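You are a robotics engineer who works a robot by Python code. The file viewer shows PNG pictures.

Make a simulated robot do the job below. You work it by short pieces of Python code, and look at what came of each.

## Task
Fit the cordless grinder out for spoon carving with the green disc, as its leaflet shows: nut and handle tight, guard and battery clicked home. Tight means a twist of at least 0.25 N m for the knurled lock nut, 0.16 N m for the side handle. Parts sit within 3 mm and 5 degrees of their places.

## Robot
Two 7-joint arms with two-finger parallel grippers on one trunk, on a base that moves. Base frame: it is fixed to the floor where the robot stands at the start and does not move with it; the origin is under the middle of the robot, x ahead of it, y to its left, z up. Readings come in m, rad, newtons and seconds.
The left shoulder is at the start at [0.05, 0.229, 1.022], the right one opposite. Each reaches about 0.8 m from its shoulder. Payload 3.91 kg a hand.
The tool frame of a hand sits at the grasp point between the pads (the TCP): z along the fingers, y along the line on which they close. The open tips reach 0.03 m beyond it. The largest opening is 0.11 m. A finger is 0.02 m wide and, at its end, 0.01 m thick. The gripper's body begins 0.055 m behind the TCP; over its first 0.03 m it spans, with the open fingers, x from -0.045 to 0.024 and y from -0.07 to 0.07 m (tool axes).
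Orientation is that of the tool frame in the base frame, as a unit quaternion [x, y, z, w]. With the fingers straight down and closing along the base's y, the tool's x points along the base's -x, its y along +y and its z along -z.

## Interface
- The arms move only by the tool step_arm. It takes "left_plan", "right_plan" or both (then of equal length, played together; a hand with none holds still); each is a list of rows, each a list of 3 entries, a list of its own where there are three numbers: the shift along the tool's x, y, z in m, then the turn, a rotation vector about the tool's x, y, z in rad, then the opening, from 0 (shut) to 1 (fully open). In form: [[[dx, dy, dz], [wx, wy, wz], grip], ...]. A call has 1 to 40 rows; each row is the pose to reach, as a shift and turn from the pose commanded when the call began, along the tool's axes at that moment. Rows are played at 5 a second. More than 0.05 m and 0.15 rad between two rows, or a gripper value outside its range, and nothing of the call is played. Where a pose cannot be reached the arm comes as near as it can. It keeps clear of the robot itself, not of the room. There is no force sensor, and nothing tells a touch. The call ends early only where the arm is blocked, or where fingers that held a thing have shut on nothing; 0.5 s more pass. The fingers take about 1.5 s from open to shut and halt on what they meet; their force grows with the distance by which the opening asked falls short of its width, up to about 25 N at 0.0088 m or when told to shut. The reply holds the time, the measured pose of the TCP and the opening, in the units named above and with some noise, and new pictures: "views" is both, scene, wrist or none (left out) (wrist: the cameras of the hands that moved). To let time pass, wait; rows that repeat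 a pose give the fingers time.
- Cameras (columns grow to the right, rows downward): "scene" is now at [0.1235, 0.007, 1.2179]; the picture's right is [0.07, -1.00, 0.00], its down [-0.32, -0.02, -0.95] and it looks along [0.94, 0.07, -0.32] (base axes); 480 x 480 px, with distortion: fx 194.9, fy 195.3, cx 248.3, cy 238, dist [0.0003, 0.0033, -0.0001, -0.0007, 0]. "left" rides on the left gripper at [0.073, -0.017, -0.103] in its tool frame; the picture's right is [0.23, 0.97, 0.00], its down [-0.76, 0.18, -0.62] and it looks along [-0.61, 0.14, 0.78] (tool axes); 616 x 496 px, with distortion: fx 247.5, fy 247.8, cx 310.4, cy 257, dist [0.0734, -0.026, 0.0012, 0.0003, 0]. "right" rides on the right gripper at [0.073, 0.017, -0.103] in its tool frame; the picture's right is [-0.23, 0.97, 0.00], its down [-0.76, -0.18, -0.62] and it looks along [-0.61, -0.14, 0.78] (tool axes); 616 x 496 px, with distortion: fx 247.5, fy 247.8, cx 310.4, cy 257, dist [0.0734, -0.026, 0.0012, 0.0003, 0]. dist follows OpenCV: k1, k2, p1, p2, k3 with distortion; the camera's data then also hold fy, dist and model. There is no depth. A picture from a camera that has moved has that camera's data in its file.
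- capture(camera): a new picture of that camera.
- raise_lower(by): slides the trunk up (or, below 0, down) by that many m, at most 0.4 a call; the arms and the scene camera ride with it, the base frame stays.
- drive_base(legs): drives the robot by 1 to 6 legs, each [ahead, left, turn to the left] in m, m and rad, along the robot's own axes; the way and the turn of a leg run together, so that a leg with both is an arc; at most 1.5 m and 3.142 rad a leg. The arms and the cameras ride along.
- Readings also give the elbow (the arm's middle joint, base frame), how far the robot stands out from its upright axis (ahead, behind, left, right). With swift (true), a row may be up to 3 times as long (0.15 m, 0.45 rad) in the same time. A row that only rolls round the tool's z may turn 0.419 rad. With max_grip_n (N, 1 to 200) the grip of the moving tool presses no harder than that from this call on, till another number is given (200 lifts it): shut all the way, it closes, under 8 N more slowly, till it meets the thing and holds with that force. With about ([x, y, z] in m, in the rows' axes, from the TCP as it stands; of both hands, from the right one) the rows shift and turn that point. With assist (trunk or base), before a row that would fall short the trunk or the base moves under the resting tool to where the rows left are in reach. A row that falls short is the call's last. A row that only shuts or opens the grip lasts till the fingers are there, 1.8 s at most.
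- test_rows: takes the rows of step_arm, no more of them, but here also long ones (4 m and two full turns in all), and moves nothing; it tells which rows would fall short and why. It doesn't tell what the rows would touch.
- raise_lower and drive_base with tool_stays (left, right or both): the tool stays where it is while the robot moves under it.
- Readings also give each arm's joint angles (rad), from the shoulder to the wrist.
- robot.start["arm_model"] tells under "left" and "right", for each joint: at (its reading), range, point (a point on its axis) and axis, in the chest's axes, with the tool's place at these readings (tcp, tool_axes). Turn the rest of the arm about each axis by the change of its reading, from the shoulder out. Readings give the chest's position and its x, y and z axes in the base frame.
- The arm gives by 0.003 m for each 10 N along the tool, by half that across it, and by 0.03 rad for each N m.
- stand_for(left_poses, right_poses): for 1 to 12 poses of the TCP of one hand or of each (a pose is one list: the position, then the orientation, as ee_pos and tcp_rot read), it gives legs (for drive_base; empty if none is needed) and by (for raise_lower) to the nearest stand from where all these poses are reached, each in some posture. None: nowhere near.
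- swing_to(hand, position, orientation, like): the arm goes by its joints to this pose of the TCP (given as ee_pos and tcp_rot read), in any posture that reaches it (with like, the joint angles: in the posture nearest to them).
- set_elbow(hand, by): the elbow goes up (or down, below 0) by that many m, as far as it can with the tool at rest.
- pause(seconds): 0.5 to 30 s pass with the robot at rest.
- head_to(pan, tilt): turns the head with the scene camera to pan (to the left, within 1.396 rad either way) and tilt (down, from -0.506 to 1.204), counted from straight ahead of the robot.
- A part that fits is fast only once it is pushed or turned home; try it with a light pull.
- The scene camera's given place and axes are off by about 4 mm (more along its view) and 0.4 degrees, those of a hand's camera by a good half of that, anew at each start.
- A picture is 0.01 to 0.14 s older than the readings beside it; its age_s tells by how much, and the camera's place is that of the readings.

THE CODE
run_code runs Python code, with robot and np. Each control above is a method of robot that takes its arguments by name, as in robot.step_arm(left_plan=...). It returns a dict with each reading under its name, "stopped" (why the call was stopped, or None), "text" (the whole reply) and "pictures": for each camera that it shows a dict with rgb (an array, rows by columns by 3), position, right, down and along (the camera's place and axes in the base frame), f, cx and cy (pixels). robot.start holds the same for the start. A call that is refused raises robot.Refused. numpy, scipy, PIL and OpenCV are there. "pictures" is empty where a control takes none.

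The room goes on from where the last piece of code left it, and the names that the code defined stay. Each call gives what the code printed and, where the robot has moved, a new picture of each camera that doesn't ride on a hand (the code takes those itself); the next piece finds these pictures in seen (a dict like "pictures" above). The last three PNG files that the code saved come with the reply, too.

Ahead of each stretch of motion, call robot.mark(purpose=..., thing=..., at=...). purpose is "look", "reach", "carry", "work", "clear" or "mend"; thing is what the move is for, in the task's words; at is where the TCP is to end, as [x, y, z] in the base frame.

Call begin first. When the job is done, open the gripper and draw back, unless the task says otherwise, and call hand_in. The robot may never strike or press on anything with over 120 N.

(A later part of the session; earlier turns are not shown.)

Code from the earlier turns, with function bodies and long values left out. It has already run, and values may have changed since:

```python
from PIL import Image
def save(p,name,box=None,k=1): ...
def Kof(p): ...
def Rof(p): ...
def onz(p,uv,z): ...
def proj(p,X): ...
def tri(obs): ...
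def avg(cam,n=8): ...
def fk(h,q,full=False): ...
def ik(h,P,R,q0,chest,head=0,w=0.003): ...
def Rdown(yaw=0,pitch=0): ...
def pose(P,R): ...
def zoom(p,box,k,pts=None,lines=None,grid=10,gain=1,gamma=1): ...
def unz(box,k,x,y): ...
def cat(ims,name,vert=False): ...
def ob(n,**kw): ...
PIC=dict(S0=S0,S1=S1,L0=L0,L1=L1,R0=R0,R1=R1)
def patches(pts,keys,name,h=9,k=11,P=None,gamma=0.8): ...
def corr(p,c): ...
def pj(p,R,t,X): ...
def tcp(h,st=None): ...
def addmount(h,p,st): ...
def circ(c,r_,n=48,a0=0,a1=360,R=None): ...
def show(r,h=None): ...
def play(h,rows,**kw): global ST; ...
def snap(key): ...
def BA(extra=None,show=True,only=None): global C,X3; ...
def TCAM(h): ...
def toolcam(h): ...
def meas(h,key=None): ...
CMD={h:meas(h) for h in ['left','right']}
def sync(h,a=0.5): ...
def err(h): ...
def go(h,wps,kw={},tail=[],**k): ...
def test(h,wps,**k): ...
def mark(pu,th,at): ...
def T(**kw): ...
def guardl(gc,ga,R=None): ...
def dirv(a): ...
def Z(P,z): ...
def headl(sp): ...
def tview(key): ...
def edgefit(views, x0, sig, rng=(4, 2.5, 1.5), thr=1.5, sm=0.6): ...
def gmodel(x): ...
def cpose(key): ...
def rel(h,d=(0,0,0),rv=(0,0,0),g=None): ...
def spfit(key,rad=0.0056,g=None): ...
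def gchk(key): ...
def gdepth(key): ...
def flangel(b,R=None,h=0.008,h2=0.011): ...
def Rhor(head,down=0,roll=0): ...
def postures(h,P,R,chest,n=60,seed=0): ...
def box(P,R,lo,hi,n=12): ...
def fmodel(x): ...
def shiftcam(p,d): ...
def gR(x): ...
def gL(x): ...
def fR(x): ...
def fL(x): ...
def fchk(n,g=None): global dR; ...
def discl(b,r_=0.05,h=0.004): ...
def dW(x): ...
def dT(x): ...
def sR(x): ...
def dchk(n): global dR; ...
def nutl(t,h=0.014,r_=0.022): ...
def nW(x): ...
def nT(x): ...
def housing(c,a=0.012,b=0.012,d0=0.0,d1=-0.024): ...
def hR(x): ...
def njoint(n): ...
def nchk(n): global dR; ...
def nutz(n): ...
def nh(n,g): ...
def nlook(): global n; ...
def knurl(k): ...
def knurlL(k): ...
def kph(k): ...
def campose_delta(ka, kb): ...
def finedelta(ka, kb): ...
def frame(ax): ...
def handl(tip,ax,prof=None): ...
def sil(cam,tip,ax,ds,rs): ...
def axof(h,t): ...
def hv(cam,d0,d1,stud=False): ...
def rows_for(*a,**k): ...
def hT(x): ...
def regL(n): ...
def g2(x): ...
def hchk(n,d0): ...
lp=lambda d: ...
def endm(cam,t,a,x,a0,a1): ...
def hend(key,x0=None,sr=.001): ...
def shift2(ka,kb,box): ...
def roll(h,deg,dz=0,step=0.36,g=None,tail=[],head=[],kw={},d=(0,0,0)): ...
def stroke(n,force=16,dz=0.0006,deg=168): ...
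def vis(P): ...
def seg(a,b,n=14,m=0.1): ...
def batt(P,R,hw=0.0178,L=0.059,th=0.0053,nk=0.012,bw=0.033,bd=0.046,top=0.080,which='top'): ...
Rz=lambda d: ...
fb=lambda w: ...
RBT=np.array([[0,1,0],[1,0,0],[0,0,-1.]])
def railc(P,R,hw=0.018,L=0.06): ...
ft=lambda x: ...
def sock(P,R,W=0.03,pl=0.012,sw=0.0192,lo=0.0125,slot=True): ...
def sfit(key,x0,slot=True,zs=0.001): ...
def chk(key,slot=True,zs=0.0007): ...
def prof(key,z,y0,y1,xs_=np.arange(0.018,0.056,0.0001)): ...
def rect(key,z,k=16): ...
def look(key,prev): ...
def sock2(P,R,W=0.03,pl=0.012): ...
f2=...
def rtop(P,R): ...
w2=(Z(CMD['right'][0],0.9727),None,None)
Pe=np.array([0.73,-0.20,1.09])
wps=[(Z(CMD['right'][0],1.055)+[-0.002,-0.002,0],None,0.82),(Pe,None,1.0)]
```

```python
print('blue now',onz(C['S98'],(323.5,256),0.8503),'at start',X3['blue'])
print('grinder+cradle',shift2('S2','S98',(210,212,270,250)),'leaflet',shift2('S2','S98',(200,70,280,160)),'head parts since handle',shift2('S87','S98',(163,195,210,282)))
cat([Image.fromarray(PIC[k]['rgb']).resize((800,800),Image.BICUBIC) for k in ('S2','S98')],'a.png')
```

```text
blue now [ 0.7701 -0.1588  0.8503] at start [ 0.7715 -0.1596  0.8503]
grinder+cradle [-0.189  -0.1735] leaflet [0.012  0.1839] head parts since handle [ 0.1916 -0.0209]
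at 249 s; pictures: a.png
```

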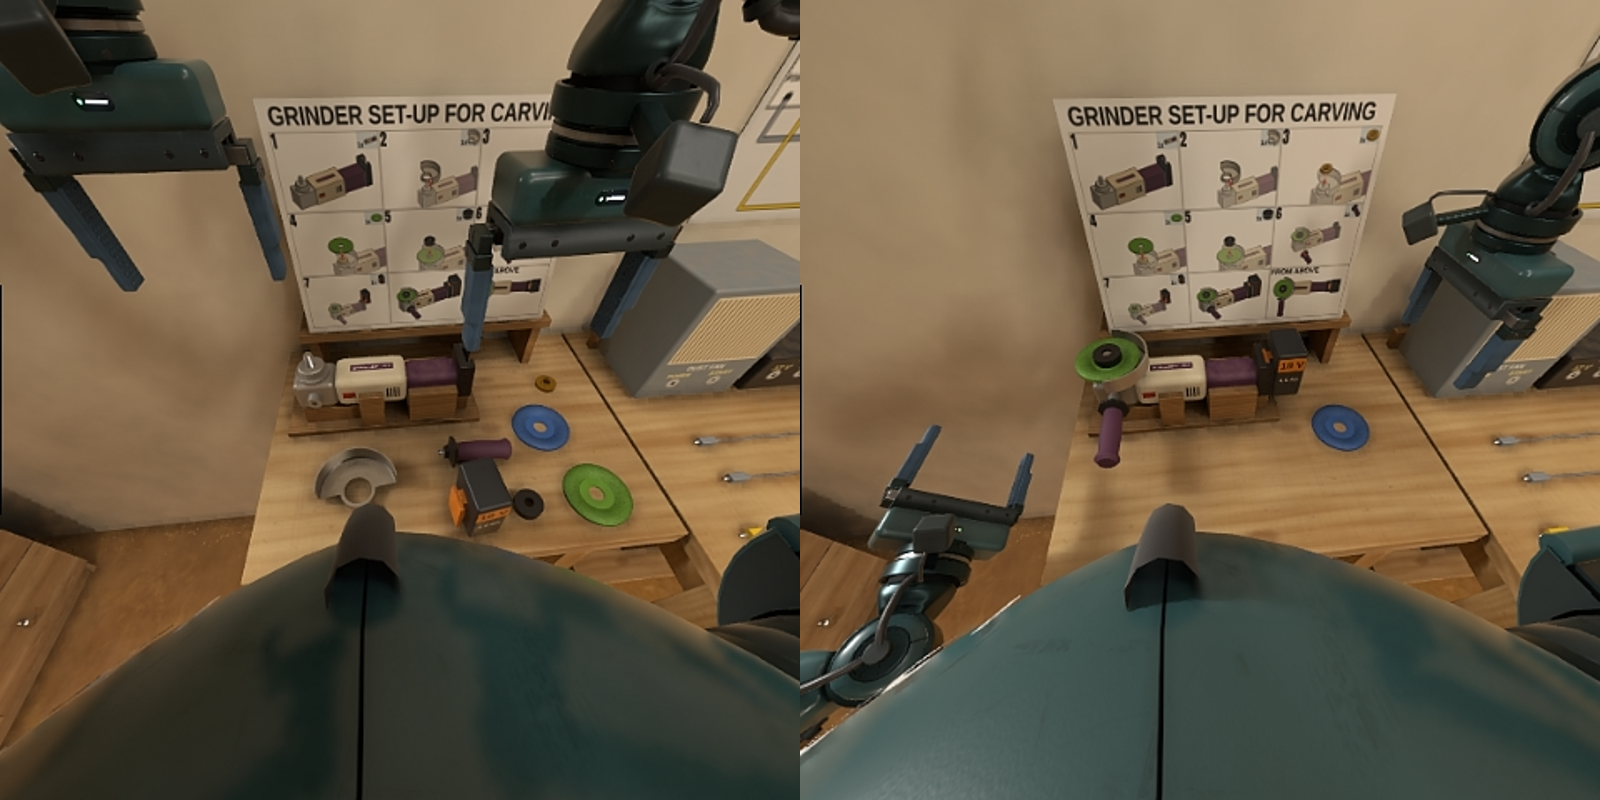

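Request:
hand_in()

```text
Handed in.
```

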